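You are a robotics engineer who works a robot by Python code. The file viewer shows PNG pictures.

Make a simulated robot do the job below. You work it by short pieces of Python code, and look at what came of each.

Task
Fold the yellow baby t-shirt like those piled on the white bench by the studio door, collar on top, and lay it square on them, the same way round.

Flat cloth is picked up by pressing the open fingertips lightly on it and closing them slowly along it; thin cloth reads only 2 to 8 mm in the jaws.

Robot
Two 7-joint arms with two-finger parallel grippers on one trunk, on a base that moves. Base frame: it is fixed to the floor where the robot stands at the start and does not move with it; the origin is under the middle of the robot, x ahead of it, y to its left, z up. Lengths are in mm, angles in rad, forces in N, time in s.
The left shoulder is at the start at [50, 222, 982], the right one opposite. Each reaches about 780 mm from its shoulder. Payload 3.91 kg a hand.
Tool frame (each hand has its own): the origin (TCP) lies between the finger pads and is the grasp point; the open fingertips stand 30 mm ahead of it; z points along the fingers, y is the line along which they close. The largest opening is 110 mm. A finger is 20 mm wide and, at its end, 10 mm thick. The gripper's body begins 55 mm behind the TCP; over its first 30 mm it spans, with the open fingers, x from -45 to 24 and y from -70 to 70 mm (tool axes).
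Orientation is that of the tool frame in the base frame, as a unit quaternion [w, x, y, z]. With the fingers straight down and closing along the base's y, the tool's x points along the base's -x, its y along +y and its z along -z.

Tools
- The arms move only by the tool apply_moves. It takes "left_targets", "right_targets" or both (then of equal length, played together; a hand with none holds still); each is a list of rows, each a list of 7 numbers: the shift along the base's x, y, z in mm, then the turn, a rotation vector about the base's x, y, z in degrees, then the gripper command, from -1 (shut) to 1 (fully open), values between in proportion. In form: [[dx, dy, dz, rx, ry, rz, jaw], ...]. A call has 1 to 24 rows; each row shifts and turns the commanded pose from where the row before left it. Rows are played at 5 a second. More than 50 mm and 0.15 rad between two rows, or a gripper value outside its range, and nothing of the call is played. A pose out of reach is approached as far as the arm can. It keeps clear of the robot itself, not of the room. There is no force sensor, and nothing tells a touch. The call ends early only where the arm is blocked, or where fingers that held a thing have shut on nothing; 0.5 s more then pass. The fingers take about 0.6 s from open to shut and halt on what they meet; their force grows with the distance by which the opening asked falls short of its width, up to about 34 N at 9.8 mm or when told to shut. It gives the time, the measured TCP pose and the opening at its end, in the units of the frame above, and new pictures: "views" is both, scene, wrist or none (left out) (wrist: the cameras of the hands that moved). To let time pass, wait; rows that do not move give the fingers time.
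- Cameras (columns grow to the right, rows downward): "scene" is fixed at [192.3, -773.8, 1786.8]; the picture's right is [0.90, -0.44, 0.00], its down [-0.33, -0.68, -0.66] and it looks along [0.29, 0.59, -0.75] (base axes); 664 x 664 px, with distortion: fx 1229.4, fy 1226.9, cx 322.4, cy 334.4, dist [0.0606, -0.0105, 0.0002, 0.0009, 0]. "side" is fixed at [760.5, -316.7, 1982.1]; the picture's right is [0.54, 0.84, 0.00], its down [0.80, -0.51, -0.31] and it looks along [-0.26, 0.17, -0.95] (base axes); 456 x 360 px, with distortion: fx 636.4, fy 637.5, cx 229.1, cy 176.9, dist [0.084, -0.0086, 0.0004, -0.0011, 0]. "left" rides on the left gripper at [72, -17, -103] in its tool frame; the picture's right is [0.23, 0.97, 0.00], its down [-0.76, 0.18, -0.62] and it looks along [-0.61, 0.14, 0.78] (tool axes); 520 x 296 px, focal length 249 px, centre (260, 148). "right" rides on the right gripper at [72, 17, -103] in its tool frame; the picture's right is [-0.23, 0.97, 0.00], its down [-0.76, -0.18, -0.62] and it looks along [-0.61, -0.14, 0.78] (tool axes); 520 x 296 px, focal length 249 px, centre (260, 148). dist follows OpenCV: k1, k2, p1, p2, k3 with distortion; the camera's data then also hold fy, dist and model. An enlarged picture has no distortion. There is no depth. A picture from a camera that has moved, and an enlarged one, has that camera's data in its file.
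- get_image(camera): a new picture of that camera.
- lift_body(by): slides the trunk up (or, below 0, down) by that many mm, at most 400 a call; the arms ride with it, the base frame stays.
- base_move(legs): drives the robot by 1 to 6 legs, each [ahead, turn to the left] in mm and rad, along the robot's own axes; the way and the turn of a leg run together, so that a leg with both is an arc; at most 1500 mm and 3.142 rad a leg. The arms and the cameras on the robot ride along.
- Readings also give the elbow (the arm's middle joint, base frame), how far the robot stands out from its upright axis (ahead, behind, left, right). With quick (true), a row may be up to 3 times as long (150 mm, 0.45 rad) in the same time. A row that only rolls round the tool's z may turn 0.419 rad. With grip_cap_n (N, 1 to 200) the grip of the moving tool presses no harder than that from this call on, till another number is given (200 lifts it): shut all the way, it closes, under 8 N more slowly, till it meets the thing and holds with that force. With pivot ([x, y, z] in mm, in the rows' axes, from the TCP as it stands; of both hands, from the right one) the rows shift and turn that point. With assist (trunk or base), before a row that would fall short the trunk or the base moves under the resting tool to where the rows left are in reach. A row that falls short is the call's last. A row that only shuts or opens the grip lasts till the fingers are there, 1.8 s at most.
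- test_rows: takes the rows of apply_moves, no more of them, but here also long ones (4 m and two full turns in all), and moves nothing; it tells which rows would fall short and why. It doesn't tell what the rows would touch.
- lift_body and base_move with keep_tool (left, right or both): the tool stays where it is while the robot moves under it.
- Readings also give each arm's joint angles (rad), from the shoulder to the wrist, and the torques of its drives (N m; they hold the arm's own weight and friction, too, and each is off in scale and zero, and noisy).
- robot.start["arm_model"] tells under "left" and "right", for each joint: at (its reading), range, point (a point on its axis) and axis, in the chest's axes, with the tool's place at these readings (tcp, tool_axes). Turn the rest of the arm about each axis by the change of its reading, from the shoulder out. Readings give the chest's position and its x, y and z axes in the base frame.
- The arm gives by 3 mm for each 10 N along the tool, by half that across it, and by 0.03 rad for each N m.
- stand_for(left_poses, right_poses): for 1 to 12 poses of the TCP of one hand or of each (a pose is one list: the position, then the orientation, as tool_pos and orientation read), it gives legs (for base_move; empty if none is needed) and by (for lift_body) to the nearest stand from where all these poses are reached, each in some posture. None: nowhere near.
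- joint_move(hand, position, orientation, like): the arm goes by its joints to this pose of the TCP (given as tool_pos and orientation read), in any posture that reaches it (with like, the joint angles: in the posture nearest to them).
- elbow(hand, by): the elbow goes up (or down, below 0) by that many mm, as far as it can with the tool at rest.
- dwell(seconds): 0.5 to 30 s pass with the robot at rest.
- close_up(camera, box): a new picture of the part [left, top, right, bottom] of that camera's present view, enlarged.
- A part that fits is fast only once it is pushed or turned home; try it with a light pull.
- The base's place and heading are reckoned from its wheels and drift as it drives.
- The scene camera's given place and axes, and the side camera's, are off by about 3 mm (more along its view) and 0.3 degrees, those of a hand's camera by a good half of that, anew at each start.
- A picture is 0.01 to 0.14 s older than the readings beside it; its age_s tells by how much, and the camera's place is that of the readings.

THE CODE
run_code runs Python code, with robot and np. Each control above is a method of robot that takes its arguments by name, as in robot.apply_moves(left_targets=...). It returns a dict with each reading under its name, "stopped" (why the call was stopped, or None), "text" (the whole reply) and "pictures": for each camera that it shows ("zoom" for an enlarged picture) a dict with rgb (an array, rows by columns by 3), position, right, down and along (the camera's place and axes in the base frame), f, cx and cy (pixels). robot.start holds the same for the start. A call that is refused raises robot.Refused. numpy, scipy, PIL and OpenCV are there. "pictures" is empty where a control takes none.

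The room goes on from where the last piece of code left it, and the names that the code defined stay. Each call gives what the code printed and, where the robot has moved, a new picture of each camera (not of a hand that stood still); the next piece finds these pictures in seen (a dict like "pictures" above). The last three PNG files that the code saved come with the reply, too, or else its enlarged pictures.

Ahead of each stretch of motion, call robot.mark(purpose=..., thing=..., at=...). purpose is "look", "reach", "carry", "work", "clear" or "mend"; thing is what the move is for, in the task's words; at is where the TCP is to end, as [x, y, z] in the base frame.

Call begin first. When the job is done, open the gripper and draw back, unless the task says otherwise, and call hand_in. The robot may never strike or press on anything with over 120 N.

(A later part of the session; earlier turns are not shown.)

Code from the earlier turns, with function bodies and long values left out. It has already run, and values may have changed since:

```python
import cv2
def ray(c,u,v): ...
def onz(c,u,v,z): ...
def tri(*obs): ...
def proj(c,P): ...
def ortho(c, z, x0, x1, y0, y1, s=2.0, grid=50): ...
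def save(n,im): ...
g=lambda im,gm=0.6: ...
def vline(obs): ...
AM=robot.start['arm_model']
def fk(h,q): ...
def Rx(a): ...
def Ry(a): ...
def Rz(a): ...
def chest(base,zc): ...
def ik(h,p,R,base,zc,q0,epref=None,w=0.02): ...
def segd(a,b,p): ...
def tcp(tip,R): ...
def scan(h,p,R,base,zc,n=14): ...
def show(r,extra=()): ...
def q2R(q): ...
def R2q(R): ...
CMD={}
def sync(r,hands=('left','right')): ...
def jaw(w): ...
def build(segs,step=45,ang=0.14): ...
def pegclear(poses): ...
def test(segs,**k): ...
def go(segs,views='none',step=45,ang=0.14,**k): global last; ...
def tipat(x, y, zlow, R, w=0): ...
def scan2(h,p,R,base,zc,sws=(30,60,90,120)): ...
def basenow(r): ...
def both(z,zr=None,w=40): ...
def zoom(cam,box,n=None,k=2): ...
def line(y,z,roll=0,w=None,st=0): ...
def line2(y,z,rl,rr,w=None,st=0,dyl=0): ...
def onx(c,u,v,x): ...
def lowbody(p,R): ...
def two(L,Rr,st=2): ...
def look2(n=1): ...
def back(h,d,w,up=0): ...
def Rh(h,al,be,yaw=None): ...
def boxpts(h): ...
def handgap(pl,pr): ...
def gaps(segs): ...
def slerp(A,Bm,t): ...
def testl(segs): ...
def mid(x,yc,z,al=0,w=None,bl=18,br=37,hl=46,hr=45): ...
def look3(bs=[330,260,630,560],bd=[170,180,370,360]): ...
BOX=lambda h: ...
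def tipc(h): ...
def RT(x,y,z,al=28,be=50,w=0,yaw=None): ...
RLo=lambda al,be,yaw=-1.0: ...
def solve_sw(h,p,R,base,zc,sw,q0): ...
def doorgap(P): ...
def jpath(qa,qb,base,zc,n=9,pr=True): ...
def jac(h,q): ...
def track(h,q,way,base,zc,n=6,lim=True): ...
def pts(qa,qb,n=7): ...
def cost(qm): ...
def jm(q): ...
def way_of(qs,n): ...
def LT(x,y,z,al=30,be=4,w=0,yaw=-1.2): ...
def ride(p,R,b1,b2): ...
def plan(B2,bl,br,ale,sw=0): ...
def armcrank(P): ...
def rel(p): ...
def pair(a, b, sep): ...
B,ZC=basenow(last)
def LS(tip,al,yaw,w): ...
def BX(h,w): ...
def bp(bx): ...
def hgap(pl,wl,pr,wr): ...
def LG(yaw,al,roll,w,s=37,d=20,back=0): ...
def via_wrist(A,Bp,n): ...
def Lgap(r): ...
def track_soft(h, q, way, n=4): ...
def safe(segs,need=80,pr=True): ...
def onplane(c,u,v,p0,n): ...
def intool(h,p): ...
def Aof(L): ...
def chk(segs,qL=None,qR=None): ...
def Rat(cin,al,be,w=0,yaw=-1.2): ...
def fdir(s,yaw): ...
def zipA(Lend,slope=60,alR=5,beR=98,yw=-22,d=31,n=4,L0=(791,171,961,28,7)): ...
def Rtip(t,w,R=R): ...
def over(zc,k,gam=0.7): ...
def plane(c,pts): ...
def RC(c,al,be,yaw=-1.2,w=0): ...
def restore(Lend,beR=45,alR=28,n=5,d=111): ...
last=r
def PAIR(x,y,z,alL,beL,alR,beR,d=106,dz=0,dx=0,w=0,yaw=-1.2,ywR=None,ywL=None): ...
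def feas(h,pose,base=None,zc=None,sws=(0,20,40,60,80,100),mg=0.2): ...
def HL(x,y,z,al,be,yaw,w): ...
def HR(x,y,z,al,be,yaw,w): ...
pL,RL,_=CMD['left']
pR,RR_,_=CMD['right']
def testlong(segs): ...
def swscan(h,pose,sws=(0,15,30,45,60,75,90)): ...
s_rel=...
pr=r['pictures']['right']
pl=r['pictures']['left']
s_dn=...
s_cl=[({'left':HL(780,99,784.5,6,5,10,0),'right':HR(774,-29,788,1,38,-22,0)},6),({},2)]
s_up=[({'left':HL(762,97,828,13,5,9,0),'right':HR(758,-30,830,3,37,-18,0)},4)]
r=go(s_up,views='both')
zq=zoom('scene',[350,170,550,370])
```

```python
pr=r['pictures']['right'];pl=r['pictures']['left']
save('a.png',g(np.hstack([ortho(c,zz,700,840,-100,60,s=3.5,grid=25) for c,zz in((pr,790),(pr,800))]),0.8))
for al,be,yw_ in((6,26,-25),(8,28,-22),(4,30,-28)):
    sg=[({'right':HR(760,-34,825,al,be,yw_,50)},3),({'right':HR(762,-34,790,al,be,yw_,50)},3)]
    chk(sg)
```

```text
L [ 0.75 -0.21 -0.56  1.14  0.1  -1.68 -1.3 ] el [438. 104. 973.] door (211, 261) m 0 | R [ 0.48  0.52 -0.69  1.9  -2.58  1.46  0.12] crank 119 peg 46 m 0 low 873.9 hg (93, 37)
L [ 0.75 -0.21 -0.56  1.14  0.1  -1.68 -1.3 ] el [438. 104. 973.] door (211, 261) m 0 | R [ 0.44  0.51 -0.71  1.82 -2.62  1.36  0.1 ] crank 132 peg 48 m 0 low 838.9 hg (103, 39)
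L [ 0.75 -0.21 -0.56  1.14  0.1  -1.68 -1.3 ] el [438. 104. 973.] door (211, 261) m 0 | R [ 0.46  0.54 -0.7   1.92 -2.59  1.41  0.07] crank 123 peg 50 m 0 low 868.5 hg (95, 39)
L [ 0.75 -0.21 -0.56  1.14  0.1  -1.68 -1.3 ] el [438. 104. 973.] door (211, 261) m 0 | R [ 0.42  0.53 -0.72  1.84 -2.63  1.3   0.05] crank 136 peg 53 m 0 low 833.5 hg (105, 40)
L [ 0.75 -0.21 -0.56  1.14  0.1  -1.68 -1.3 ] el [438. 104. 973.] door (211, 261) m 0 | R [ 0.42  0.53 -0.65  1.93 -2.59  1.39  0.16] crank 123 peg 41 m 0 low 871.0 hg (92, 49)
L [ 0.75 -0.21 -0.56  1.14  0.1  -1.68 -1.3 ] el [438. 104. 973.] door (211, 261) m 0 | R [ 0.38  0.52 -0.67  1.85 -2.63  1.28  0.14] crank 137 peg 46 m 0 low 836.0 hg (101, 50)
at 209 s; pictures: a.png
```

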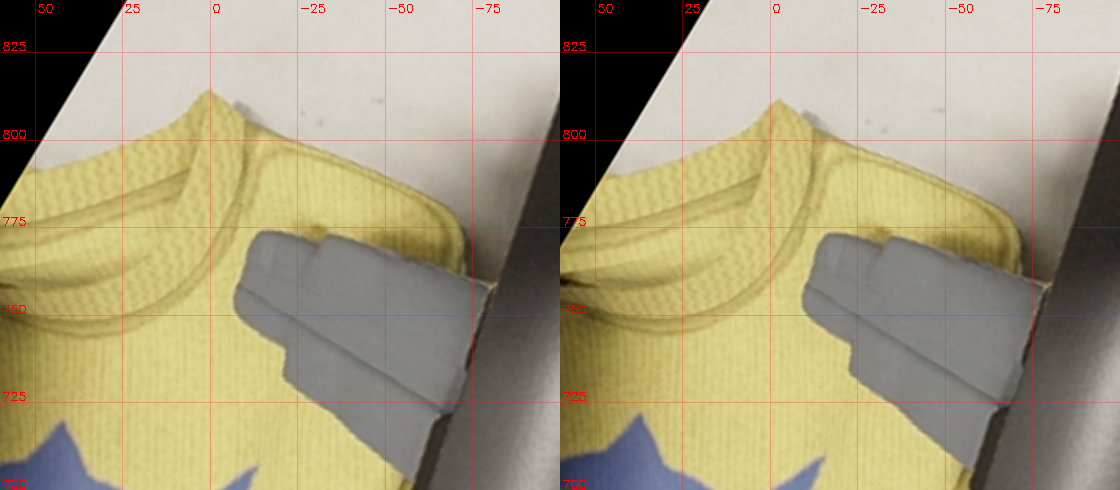

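```python
al,be,yw_=-8,37,-31
s_dn=[({'right':HR(778,-32,812,al,be,yw_,40)},3),({'right':HR(781,-33,788.5,al,be,yw_,40)},3)]
s_cl=[({'right':HR(775,-29.5,787,al+2,be,yw_,0)},7),({},1)]
chk(s_dn+s_cl);test(s_dn+s_cl)
if min(pegclear([s['right'][:2]]) for s,_ in s_dn)>12:
    r=go(s_dn)
    r=go(s_cl)
    r=go([({'right':HR(760,-30,828,2,37,-22,0)},4)],views='both')
    zq=zoom('scene',[350,170,550,370]);save('a.png',cv2.resize(g(zq['rgb'],0.85),None,fx=1.3,fy=1.3,interpolation=cv2.INTER_CUBIC))
```

```text
L [ 0.75 -0.21 -0.56  1.14  0.1  -1.68 -1.3 ] el [438. 104. 973.] door (211, 261) m 0 | R [ 0.34  0.56 -0.53  1.82 -2.4   1.15  0.1 ] crank 110 peg 31 m 0 low 842.5 hg (94, 66)
L [ 0.75 -0.21 -0.56  1.14  0.1  -1.68 -1.3 ] el [438. 104. 973.] door (211, 261) m 0 | R [ 0.32  0.55 -0.54  1.76 -2.4   1.09  0.06] crank 125 peg 45 m 0 low 819.0 hg (100, 71)
L [ 0.75 -0.21 -0.56  1.14  0.1  -1.68 -1.3 ] el [438. 104. 973.] door (211, 261) m 0 | R [ 0.31  0.53 -0.56  1.78 -2.47  1.09  0.09] crank 131 peg 45 m 0 low 820.2 hg (107, 70)
L [ 0.75 -0.21 -0.56  1.14  0.1  -1.68 -1.3 ] el [438. 104. 973.] door (211, 261) m 0 | R [ 0.31  0.53 -0.56  1.78 -2.47  1.09  0.09] crank 131 peg 45 m 0 low 820.2 hg (107, 70)
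rows 14 peg {'right': 24}
every row is in reach
t 210.8 stopped None
  right [774.6, -49.8, 813.6] err [0.  0.4 1.4] rot [ 0.1 -0.1  0. ] w 40.0 elbow [585.0, -404.0, 931.0] tq [8.43, 2.53, 3.92, 4.36, -0.07, -0.44, -0.02]
t 212.5 stopped None
  right [769.1, -45.8, 814.5] err [1.3 0.5 3.7] rot [ 0.3 -0.1  0.2] w 2.5 elbow [583.0, -402.0, 929.0] tq [6.91, 1.69, 2.57, 3.16, 0.01, 0.05, 0.0]
t 213.9 stopped None
  right [752.4, -45.9, 852.5] err [-0.1  0.5  0.6] rot [ 0.  -0.  -0.3] w 2.5 elbow [596.0, -410.0, 941.0] tq [9.76, 1.35, 4.43, 4.17, -0.01, -0.62, 0.0]
at 214 s; pictures: scene, right, side, a.png
```

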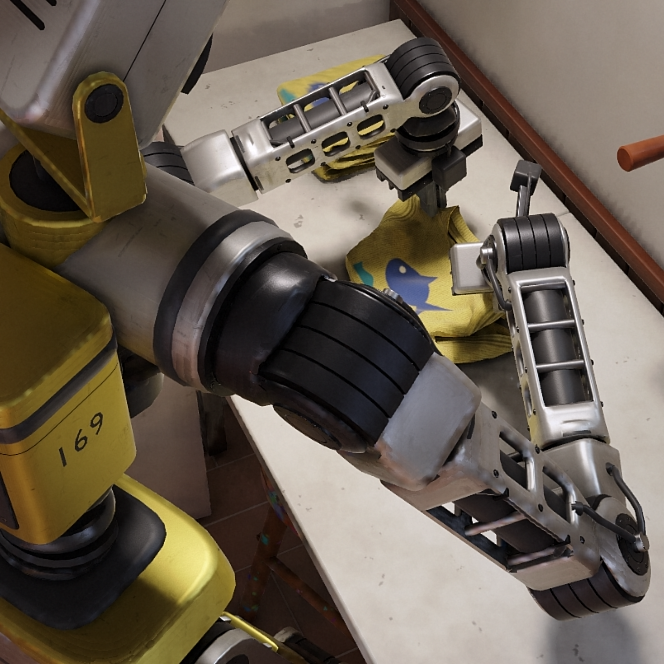

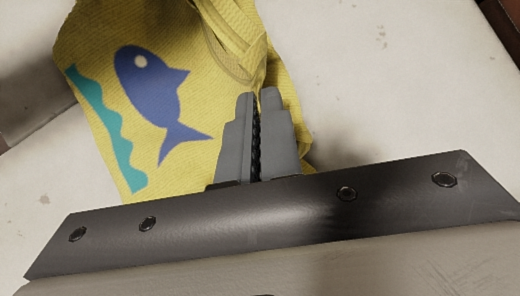

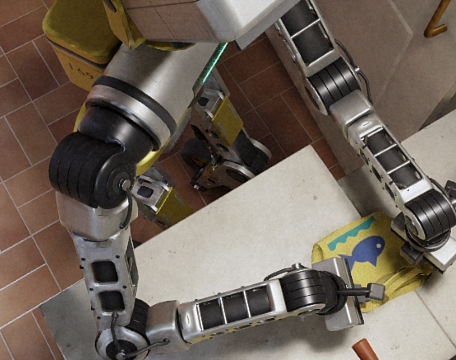

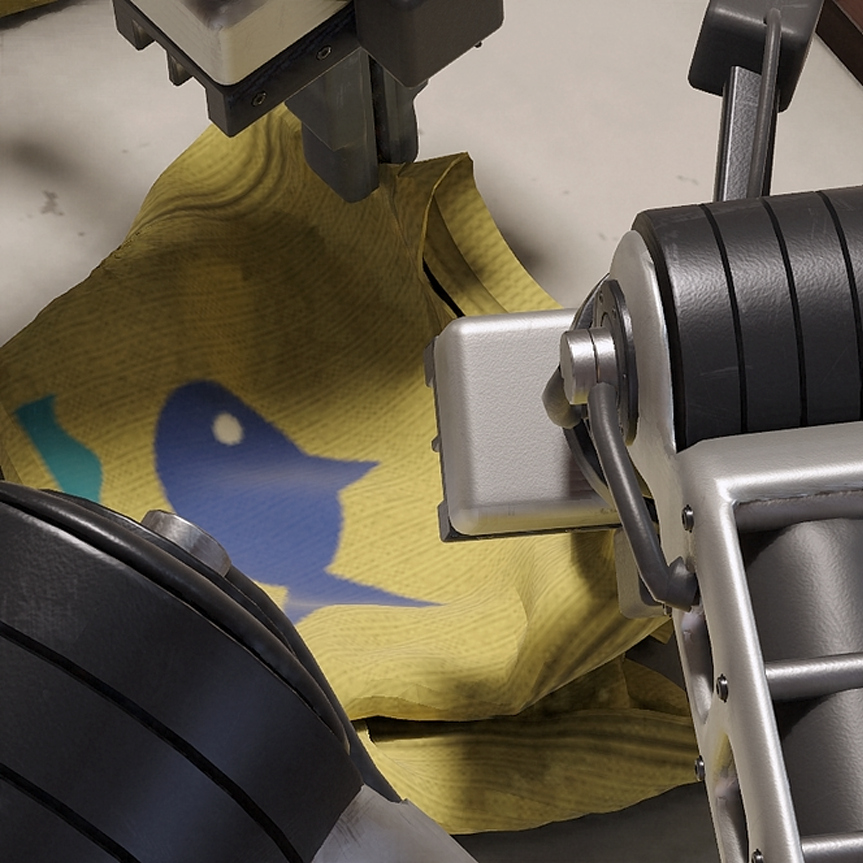

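```python
s_pe=[({'left':HL(715,88,875,24,3,10,0),'right':HR(720,-39,875,6,33,-10,0)},3),({'left':HL(650,65,888,32,0,12,0),'right':HR(665,-61,888,5,27,0,0)},3),
      ({'left':HL(585,40,852,30,-5,14,0),'right':HR(610,-84,852,0,19,10,0)},3),({'left':HL(545,25,812,23,-8,16,0),'right':HR(576,-98,812,-2,16,14,0)},3),({'left':HL(528,18,793,18,-9,16,0),'right':HR(561,-104,793,-2,14,16,0)},3)]
oL,oR=chk(s_pe);test(s_pe)
print(swscan('left',s_pe[-1][0]['left']));print(swscan('right',s_pe[-1][0]['right']))
def seg_seg(a,b,c,d):
    t=np.linspace(0,1,20)[:,None];P=a+t*(b-a);Q=c+t*(d-c);return np.linalg.norm(P[:,None]-Q[None],axis=2).min()
print([round(seg_seg(a[1][3],a[1][5],b[1][3],b[1][5])) for a,b in zip(oL,oR)])
```

```text
L [ 0.98  0.26 -1.17  1.67  0.65 -1.59 -0.7 ] el [ 408.  238. 1015.] door (85, 171) m 0 | R [ 0.45  0.66 -0.64  2.11 -2.36  1.39 -0.05] crank 134 peg 59 m 0 low 914.1 hg (101, 56)
L [ 0.86  0.39 -1.21  2.07  0.49 -1.64 -0.5 ] el [365. 259. 994.] door (97, 194) m 0 | R [ 0.47  0.7  -0.67  2.26 -2.25  1.54 -0.07] crank 170 peg 87 m 0 low 936.9 hg (104, 54)
L [ 0.71  0.49 -1.28  2.25  0.39 -1.61 -0.39] el [319. 265. 970.] door (132, 231) m 0 | R [ 0.44  0.7  -0.78  2.29 -2.21  1.63 -0.13] crank 192 peg 124 m 0 low 917.7 hg (107, 53)
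L [ 0.61  0.54 -1.32  2.25  0.41 -1.56 -0.35] el [292. 263. 957.] door (155, 253) m 0 | R [ 0.36  0.7  -0.88  2.28 -2.3   1.59 -0.17] crank 219 peg 146 m 0 low 878.8 hg (107, 49)
L [ 0.58  0.54 -1.32  2.23  0.47 -1.53 -0.36] el [284. 261. 953.] door (161, 258) m 0 | R [ 0.33  0.7  -0.94  2.28 -2.36  1.59 -0.19] crank 236 peg 158 m 0 low 862.1 hg (107, 43)
rows 15 peg {'left': 155, 'right': 40}
every row is in reach
0:j6 0.27 g277 | 15:j4 0.28 g255 | 30:j4 0.29 g220 | 45:j4 0.29 g179 | 60:j4 0.29 g138 | 75:j4 0.29 g99 | 90:j4 0.29 g62
0:j6 0.03 g236 | 15:j6 0.09 g236 | 30:j6 0.21 g236 | 45:j4 0.24 g236 | 60:j4 0.24 g236 | 75:j4 0.24 g230 | 90:j4 0.24 g218
[222, 231, 239, 235, 226]
at 214 s; pictures: scene, side
```

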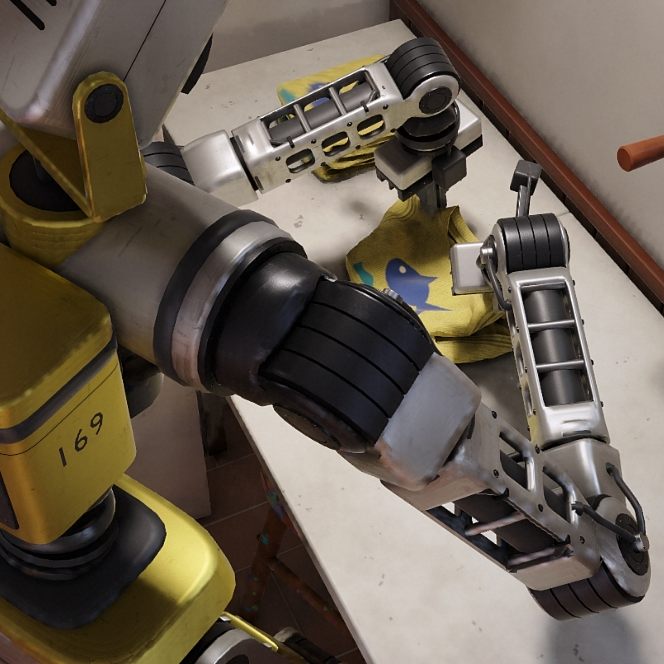

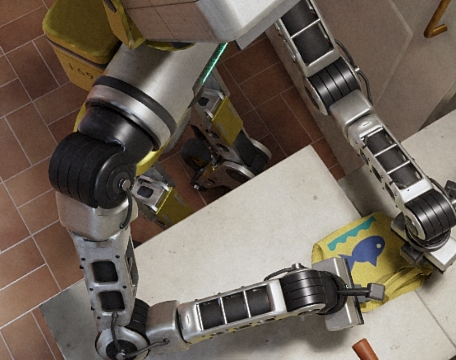

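```python
s_pe[0]=({'left':HL(715,88,875,28,3,10,0),'right':HR(720,-39,875,6,33,-10,0)},3)
s_pe[1]=({'left':HL(650,65,888,36,0,12,0),'right':HR(665,-61,888,5,27,0,0)},3)
robot.mark(purpose='mend',thing='yellow baby t-shirt (open it by the shoulders)',at=[519,20,821])
r=go(s_pe,views='both');Lgap(last);print(last['right_joint angles'])
def maps(x0=480,x1=900,y0=-200,y1=220,s=1.5,cams=('left','right','scene','side'),zz=788,gam=0.8):
    ims=[]
    for c in cams:
        p=robot.get_image(camera=c)['pictures'][c];ims.append(ortho(p,zz if c in('left','right') else zz-5,x0,x1,y0,y1,s=s,grid=50))
    return g(np.hstack(ims),gam)
zs_=zoom('side',[250,170,450,330]);save('b.png',cv2.resize(g(zs_['rgb'],0.85),None,fx=2.2,fy=2.2,interpolation=cv2.INTER_CUBIC))
zq=zoom('scene',[320,170,550,400]);save('c.png',cv2.resize(g(zq['rgb'],0.85),None,fx=1.3,fy=1.3,interpolation=cv2.INTER_CUBIC))
save('a.png',g(np.hstack([ortho(c,783,480,860,-180,200,s=2,grid=50) for c in(zs_,zq)]),0.85))
```

```text
t 217.4 stopped None
  left [517.0, 19.4, 821.4] err [-0.9 -0.6  0.2] rot [ 0.2 -0.1  0.1] w 2.5 elbow [203.0, 107.0, 877.0] tq [2.1, -0.88, 0.32, 4.04, 0.01, 0.26, -0.1]
  right [564.5, -110.0, 823.3] err [0.5 0.7 1.2] rot [ 0.3 -0.2  0.1] w 2.5 elbow [593.0, -436.0, 951.0] tq [5.8, 1.96, 3.33, 4.41, 0.05, -0.3, 0.02]
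  L [-0.035, 0.18, -0.726, 2.231, 0.082, -1.733, -1.025] door (269, 334)
[0.337, 0.698, -0.939, 2.278, -2.361, 1.583, -0.185]
at 218 s; pictures: scene, right, left, side, b.png, c.png, a.png
```

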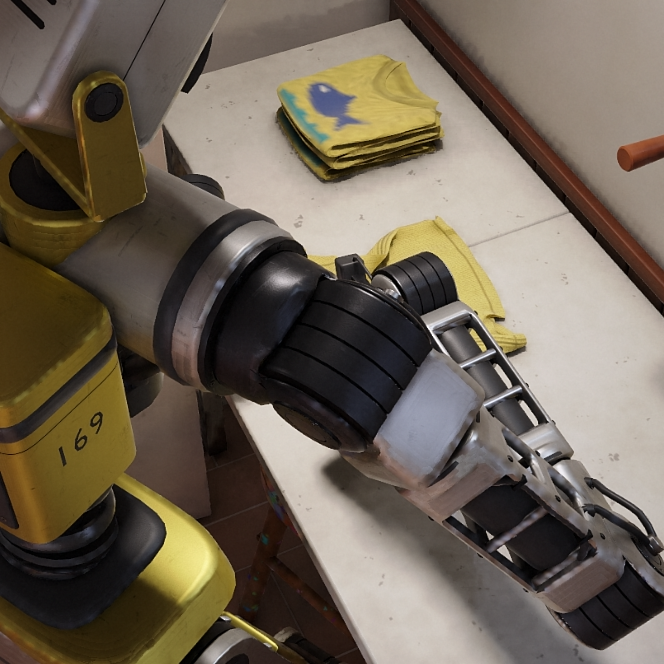

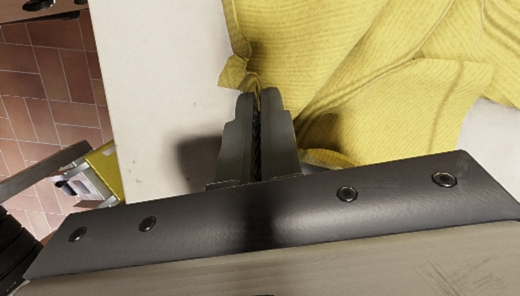

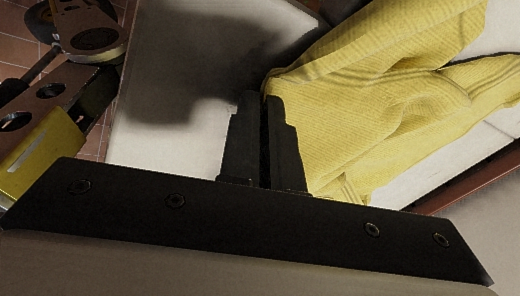

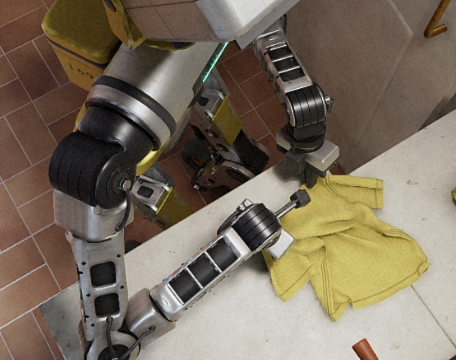

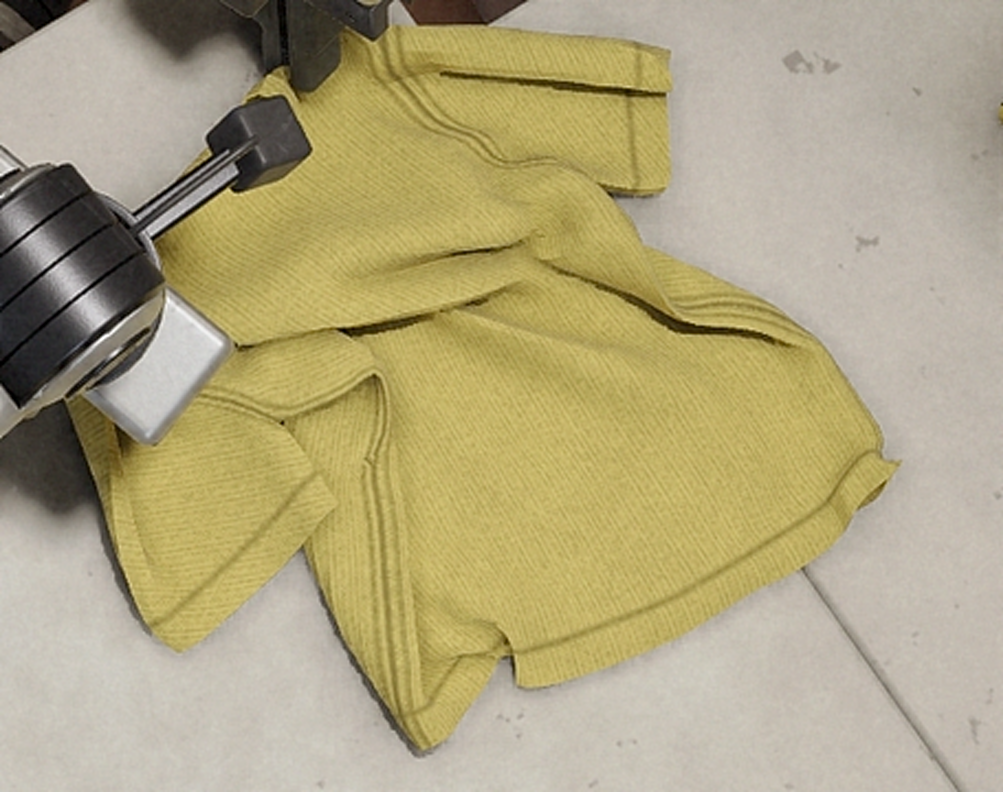

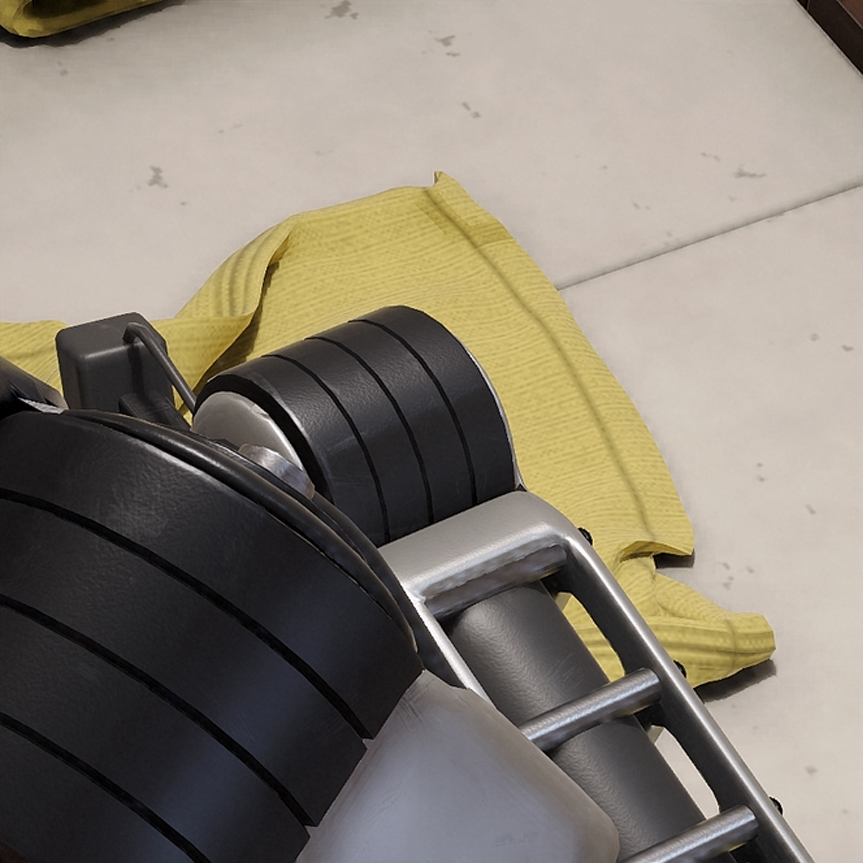

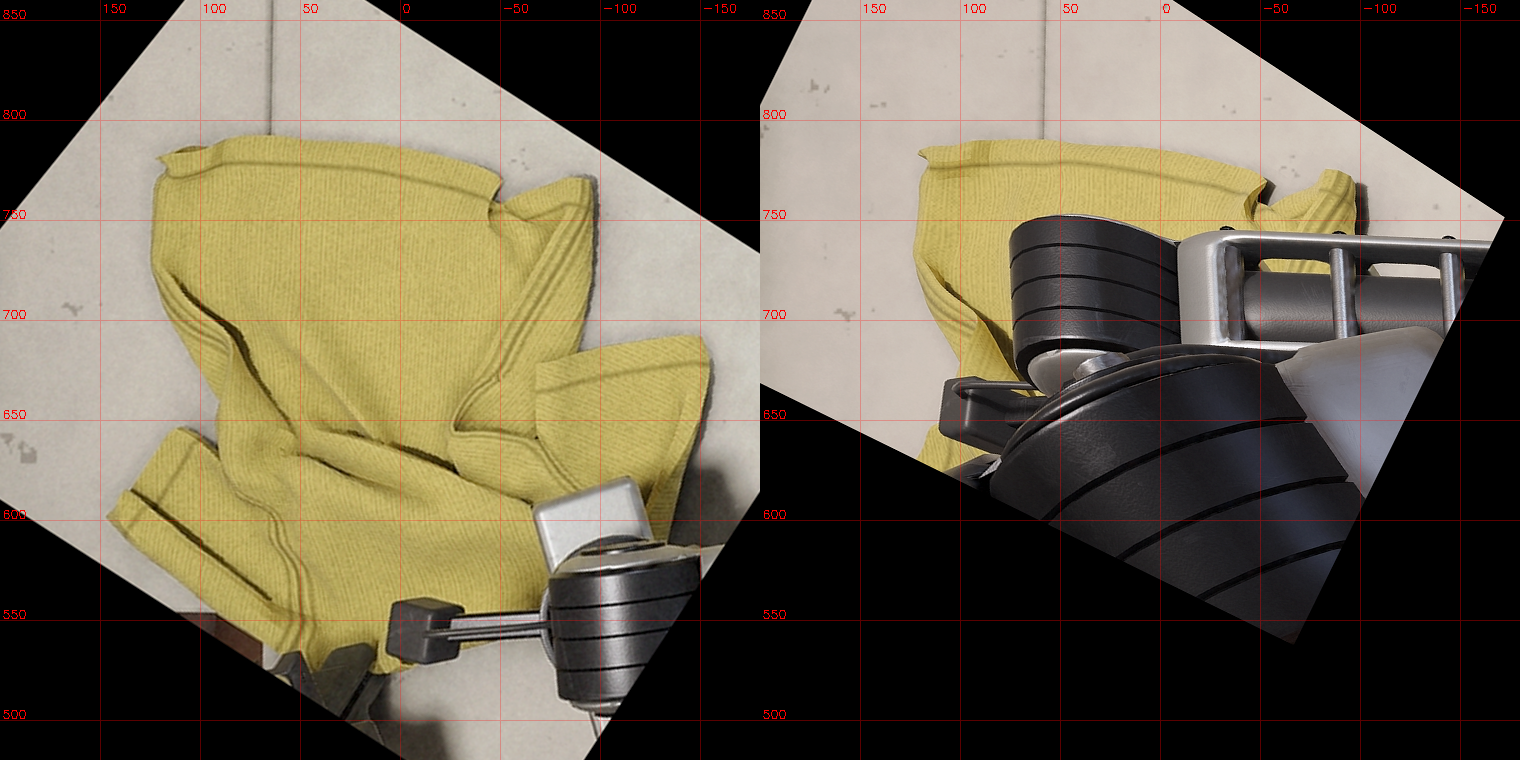

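```python
B_fwd=B
robot.mark(purpose='mend',thing='yellow baby t-shirt (draw it straight)',at=[468,-7,821])
r=robot.base_move(legs=[[-56,0]]);last=r
print(r['stopped'],r['left_tool_pos'],r['right_tool_pos'],r['left_grip_width'],r['right_grip_width'],r['robot x, y, heading'],r['chest position'])
B,ZC=basenow(r);print(B,ZC);sync(r)
def look(box=(230,150,450,350),x0=440,x1=860,y0=-220,y1=200,s=2.1):
    global zs_
    zs_=zoom('side',list(box));save('a.png',g(ortho(zs_,778,x0,x1,y0,y1,s=s,grid=50),0.85))
look()
```

```text
None [468.2, -7.8, 821.4] [515.4, -137.3, 823.2] 2.5 2.5 [232.4, -175.2, 0.489] [229.9, -176.6, 1172.0]
(229.9, -176.6, 28.22819167966582) 1172.0
at 220 s; pictures: scene, right, left, side, a.png
```

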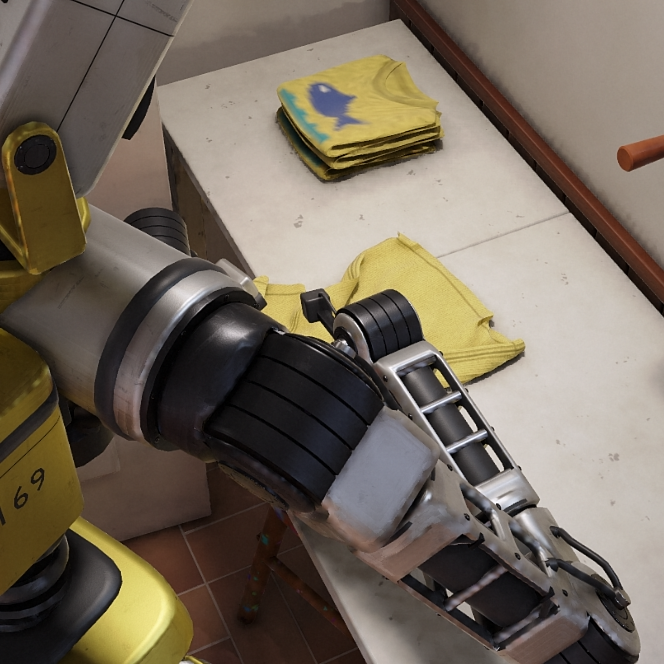

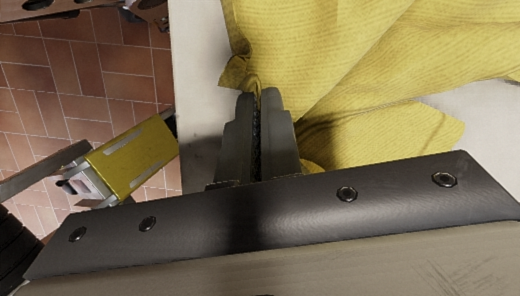

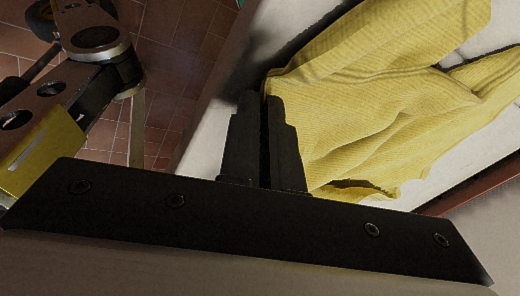

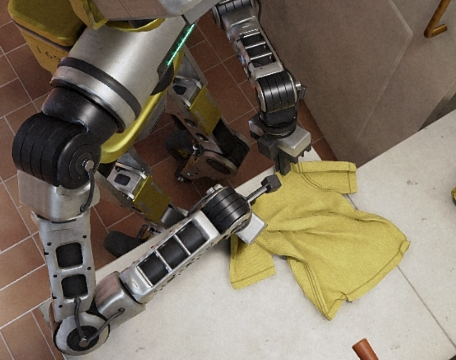

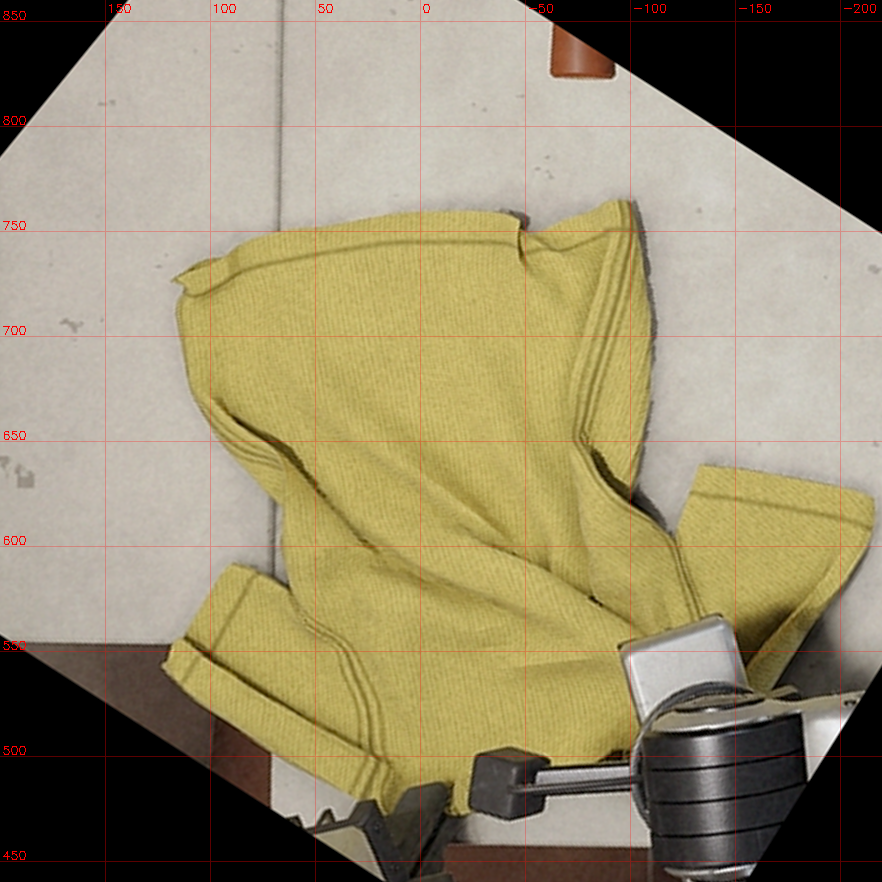

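```python
z1=zoom('side',[310,195,420,285]);save('a.png',cv2.resize(g(z1['rgb'],0.9),None,fx=2.2,fy=2.2,interpolation=cv2.INTER_CUBIC))
z2=zoom('side',[265,235,375,325]);save('b.png',cv2.resize(g(z2['rgb'],0.9),None,fx=2.2,fy=2.2,interpolation=cv2.INTER_CUBIC))
z3=zoom('scene',[330,220,540,400]);save('c.png',cv2.resize(g(z3['rgb'],0.9),None,fx=1.5,fy=1.5,interpolation=cv2.INTER_CUBIC))
```

```text
at 220 s; pictures: a.png, b.png, c.png
```

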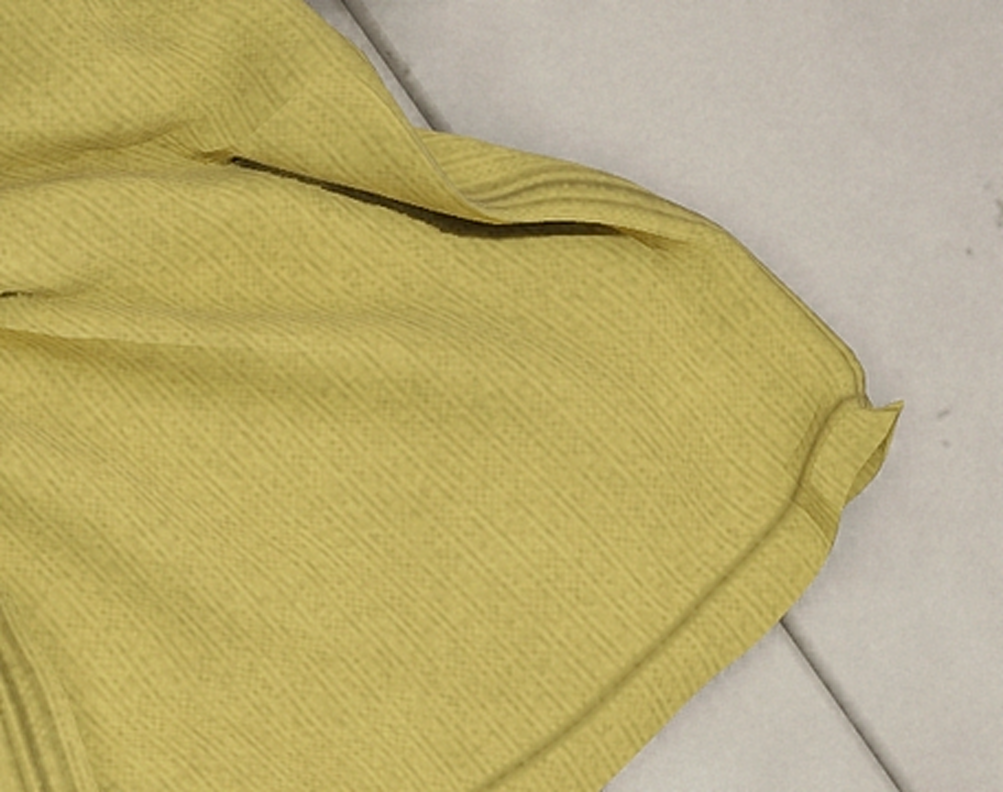

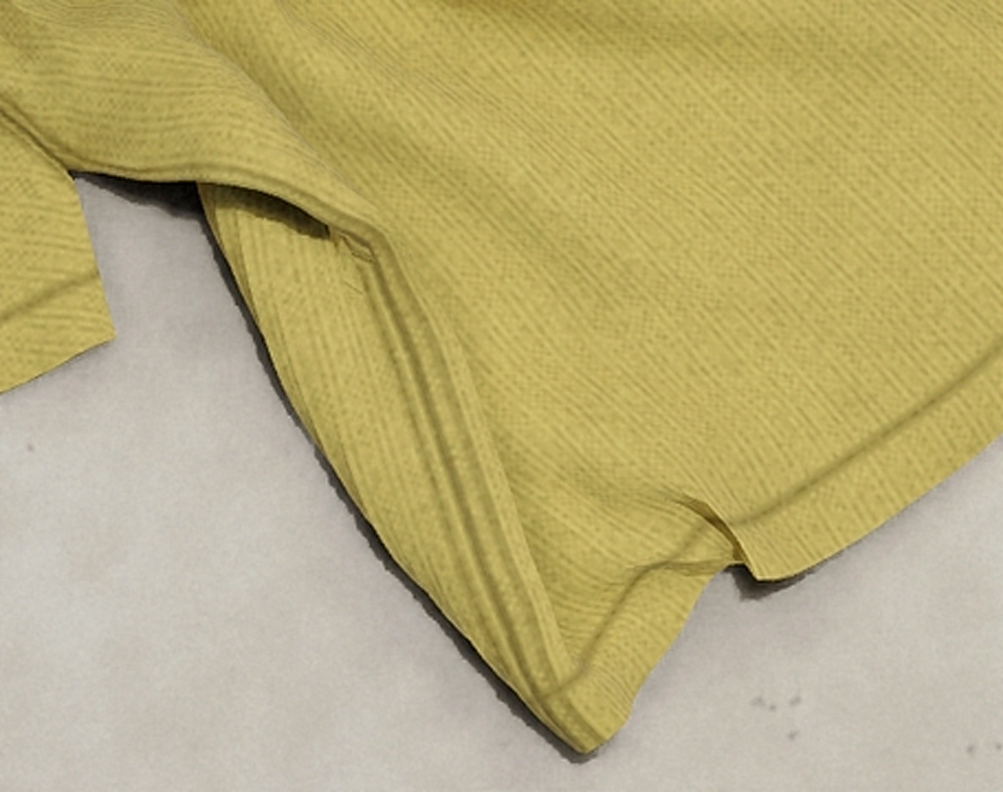

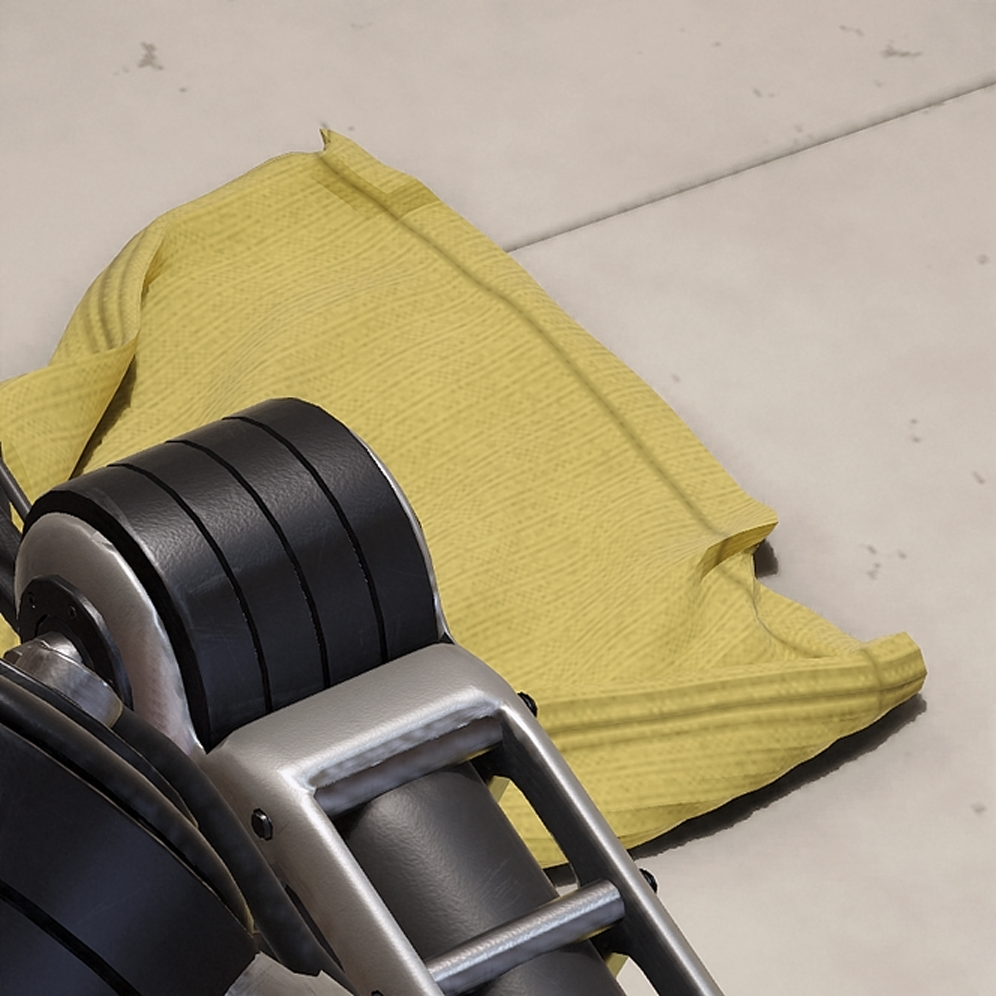

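```python
pR,RR_,_=CMD['right']
s1=[({'right':(pR,RR_,24)},1),({'right':back('right',40,30)},2),({'right':HR(640,-110,850,0,18,-35,40)},6),({'right':HR(748,-97,825,0,22,-85,46)},7)]
s2=[({'right':HR(752,-97,785,-3,22,-85,46)},4),({'right':HR(780,-115,815,0,28,-85,0)},3),({'right':HR(828,-135,800,0,36,-82,0)},3),({'right':HR(815,-80,850,0,36,-80,0)},3),({'right':HR(803,-28,797,-10,32,-78,0)},3)]
oL,oR=chk(s1+s2);print([o[1][3].round().tolist() for o in oR]);test(s1)
```

```text
L [-0.04  0.18 -0.72  2.23  0.09 -1.73 -1.03] el [154.  80. 877.] door (308, 374) m 0 | R [ 0.34  0.69 -0.94  2.28 -2.36  1.59 -0.18] crank 287 peg 212 m 0 low 863.3 hg (106, 43)
L [-0.04  0.18 -0.72  2.23  0.09 -1.73 -1.03] el [154.  80. 877.] door (308, 374) m 0 | R [ 0.39  0.72 -0.87  2.37 -2.25  1.69 -0.14] crank 281 peg 212 m 0 low 902.1 hg (119, 57)
L [-0.04  0.18 -0.72  2.23  0.09 -1.73 -1.03] el [154.  80. 877.] door (308, 374) m 0 | R [ 0.43  0.59 -0.68  2.17 -2.48  1.74  0.46] crank 215 peg 118 m 0 low 916.9 hg (148, 94)
L [-0.04  0.18 -0.72  2.23  0.09 -1.73 -1.03] el [154.  80. 877.] door (308, 374) m 0 | R [ 0.59  0.43 -0.74  1.76 -2.78  1.74  1.12] crank 152 peg 50 m 0 low 887.0 hg (230, 145)
L [-0.04  0.18 -0.72  2.23  0.09 -1.73 -1.03] el [154.  80. 877.] door (308, 374) m 0 | R [ 0.52  0.44 -0.74  1.7  -2.79  1.58  1.12] crank 158 peg 83 m 0 low 843.2 hg (225, 140)
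L [-0.04  0.18 -0.72  2.23  0.09 -1.73 -1.03] el [154.  80. 877.] door (308, 374) m 0 | R [ 0.56  0.49 -0.75  1.75 -2.85  1.61  1.1 ] crank 144 peg 50 m 0 low 868.9 hg (261, 156)
L [-0.04  0.18 -0.72  2.23  0.09 -1.73 -1.03] el [154.  80. 877.] door (308, 374) m 0 | R [ 0.62  0.64 -0.89  1.67 -2.85  1.34  1.15] crank 138 peg 58 m 0 low 842.3 hg (300, 174)
L [-0.04  0.18 -0.72  2.23  0.09 -1.73 -1.03] el [154.  80. 877.] door (308, 374) m 0 | R [ 0.74  0.51 -0.91  1.68 -2.84  1.51  1.13] crank 132 peg 15 m 0 low 892.3 hg (284, 160)
L [-0.04  0.18 -0.72  2.23  0.09 -1.73 -1.03] el [154.  80. 877.] door (308, 374) m 0 | R [ 0.69  0.41 -0.9   1.5  -2.79  1.26  1.14] crank 147 peg 71 m 0 low 832.2 hg (261, 145)
[[544.0, -462.0, 951.0], [556.0, -463.0, 961.0], [559.0, -429.0, 948.0], [578.0, -368.0, 951.0], [566.0, -379.0, 941.0], [577.0, -389.0, 952.0], [593.0, -421.0, 977.0], [608.0, -376.0, 983.0], [593.0, -353.0, 964.0]]
rows 17 peg {'right': 50}
every row is in reach
at 220 s; pictures: scene, side
```

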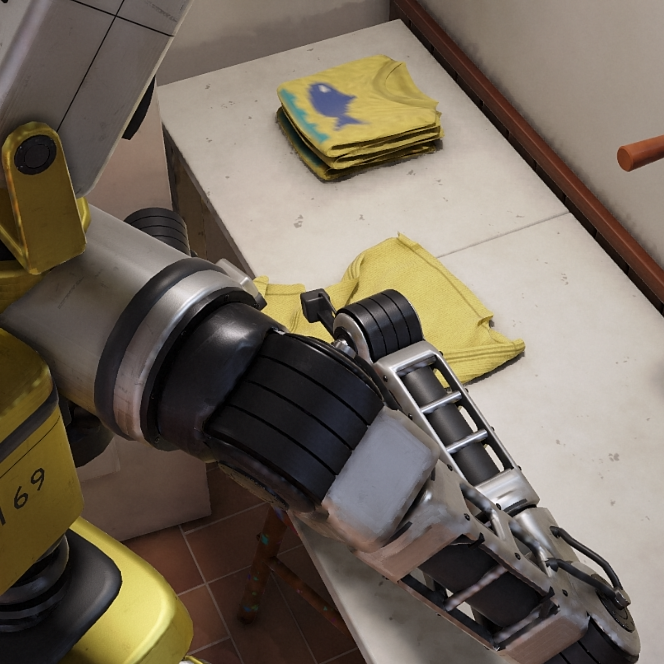

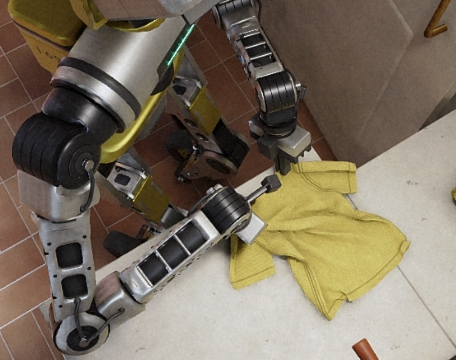

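```python
s1[-1]=({'right':HR(748,-97,822,0,20,-82,46)},7)
robot.mark(purpose='mend',thing='yellow baby t-shirt (right hem corner)',at=[738,-98,850])
r=go(s1,views='both');print(last['right_joint angles'])
pr=r['pictures']['right']
save('b.png',g(ortho(pr,786,660,820,-160,0,s=4,grid=25),0.85));save('c.png',cv2.resize(g(pr['rgb'],0.8),None,fx=2,fy=2,interpolation=cv2.INTER_CUBIC))
look()
```

```text
t 223.7 stopped None
  right [737.8, -98.3, 850.7] err [-0.   0.1  0.5] rot [0.1 0.3 0.1] w 45.0 elbow [611.0, -386.0, 988.0] tq [11.78, 0.41, 5.65, 3.66, -0.4, -0.12, -0.08]
[0.745, 0.552, -0.953, 1.745, -2.559, 1.646, 1.218]
at 224 s; pictures: scene, right, side, b.png, c.png, a.png
```

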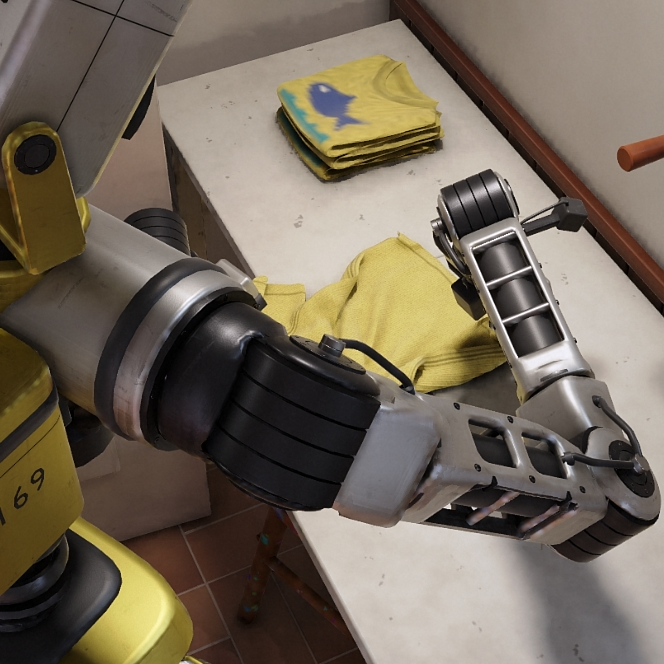

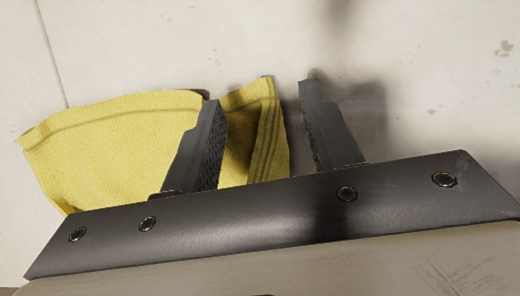

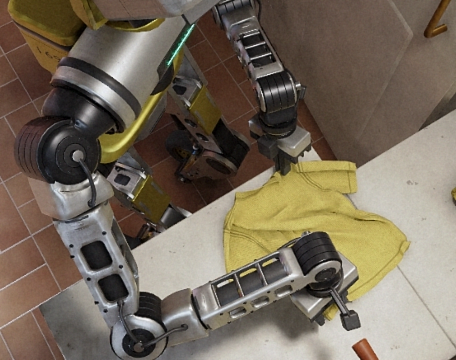

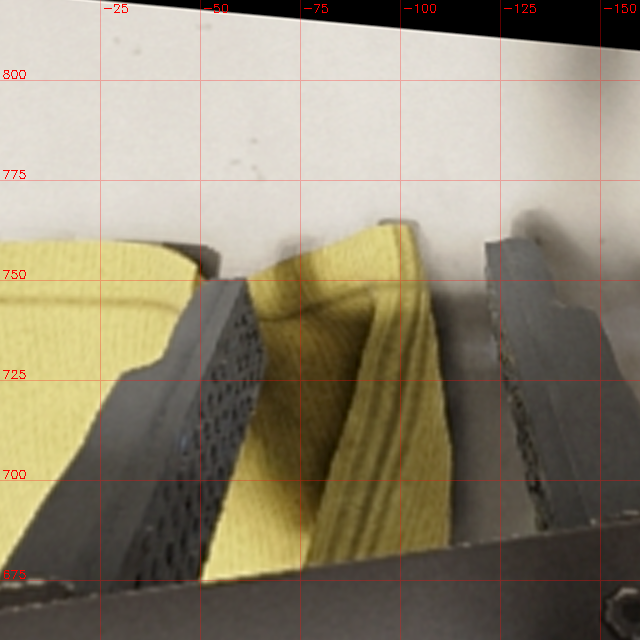

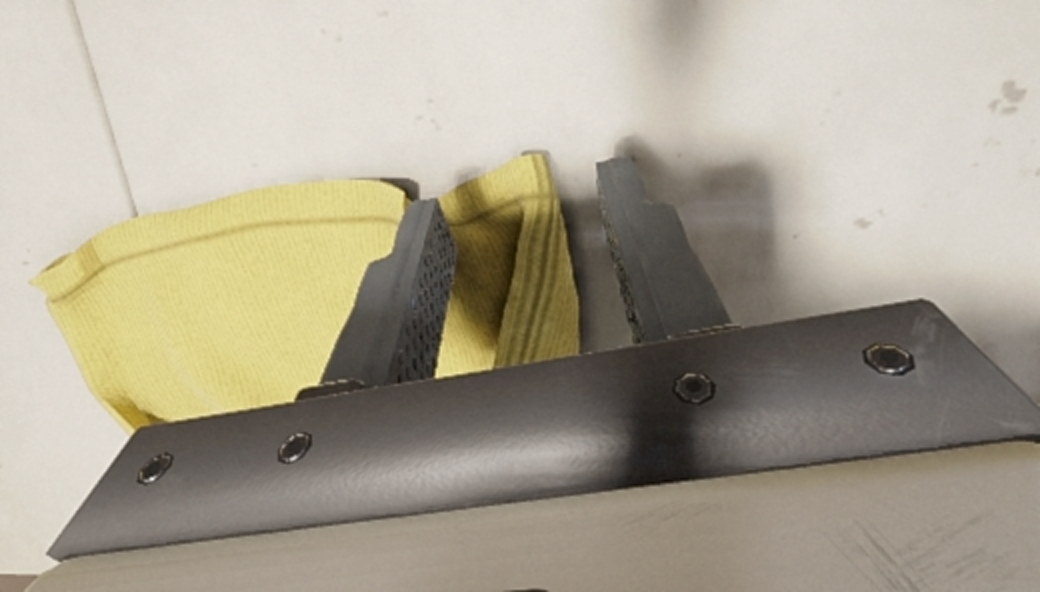

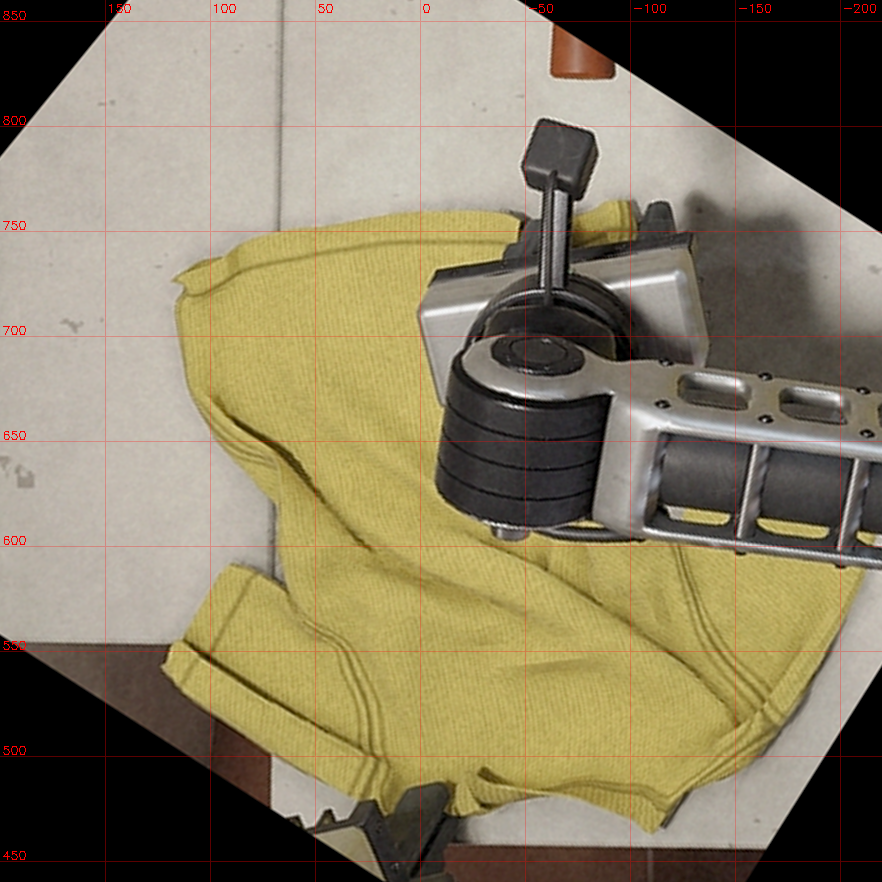

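```python
s_dn=[({'right':HR(755,-95,783.5,-3,20,-82,46)},4)]
s_cl=[({'right':HR(755,-94,784,-2,20,-82,0)},7),({},1)]
r=go(s_dn);r=go(s_cl)
if r['right_grip_width']>1.5:
    sg=[({'right':HR(768,-105,815,0,24,-80,0)},3),({'right':HR(800,-125,815,0,30,-76,0)},3),({'right':HR(822,-138,800,0,33,-74,0)},3)]
    test(sg)
    r=go(sg,views='both');print(last['right_joint angles'],r['left_grip_width'],r['left_tool_pos'])
    look()
    z3=zoom('scene',[250,200,580,440]);save('c.png',cv2.resize(g(z3['rgb'],0.9),None,fx=1.3,fy=1.3,interpolation=cv2.INTER_CUBIC))
```

```text
t 224.9 stopped None
  right [744.5, -97.7, 813.2] err [-0.5  0.2  1.5] rot [ 0.   0.1 -0.1] w 45.0 elbow [600.0, -392.0, 977.0] tq [10.15, 1.66, 4.58, 3.17, -0.14, -0.21, -0.05]
t 226.5 stopped None
  right [744.8, -96.1, 814.3] err [-0.2  0.3  2.1] rot [ 0.3  0.1 -0. ] w 3.0 elbow [601.0, -389.0, 977.0] tq [10.85, 0.78, 4.39, 2.75, -0.22, -0.11, -0.03]
rows 9 peg {'right': 44}
every row is in reach
t 228.8 stopped None
  right [806.1, -142.8, 825.9] err [-0.2 -0.3  0.7] rot [ 0.1 -0.2 -0. ] w 3.0 elbow [602.0, -441.0, 997.0] tq [11.77, 3.26, 5.96, 3.21, -0.59, -0.27, 0.01]
[0.67, 0.733, -0.967, 1.702, -2.697, 1.258, 1.061] 2.5 [468.4, -7.8, 821.4]
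at 229 s; pictures: scene, right, side, a.png, c.png
```

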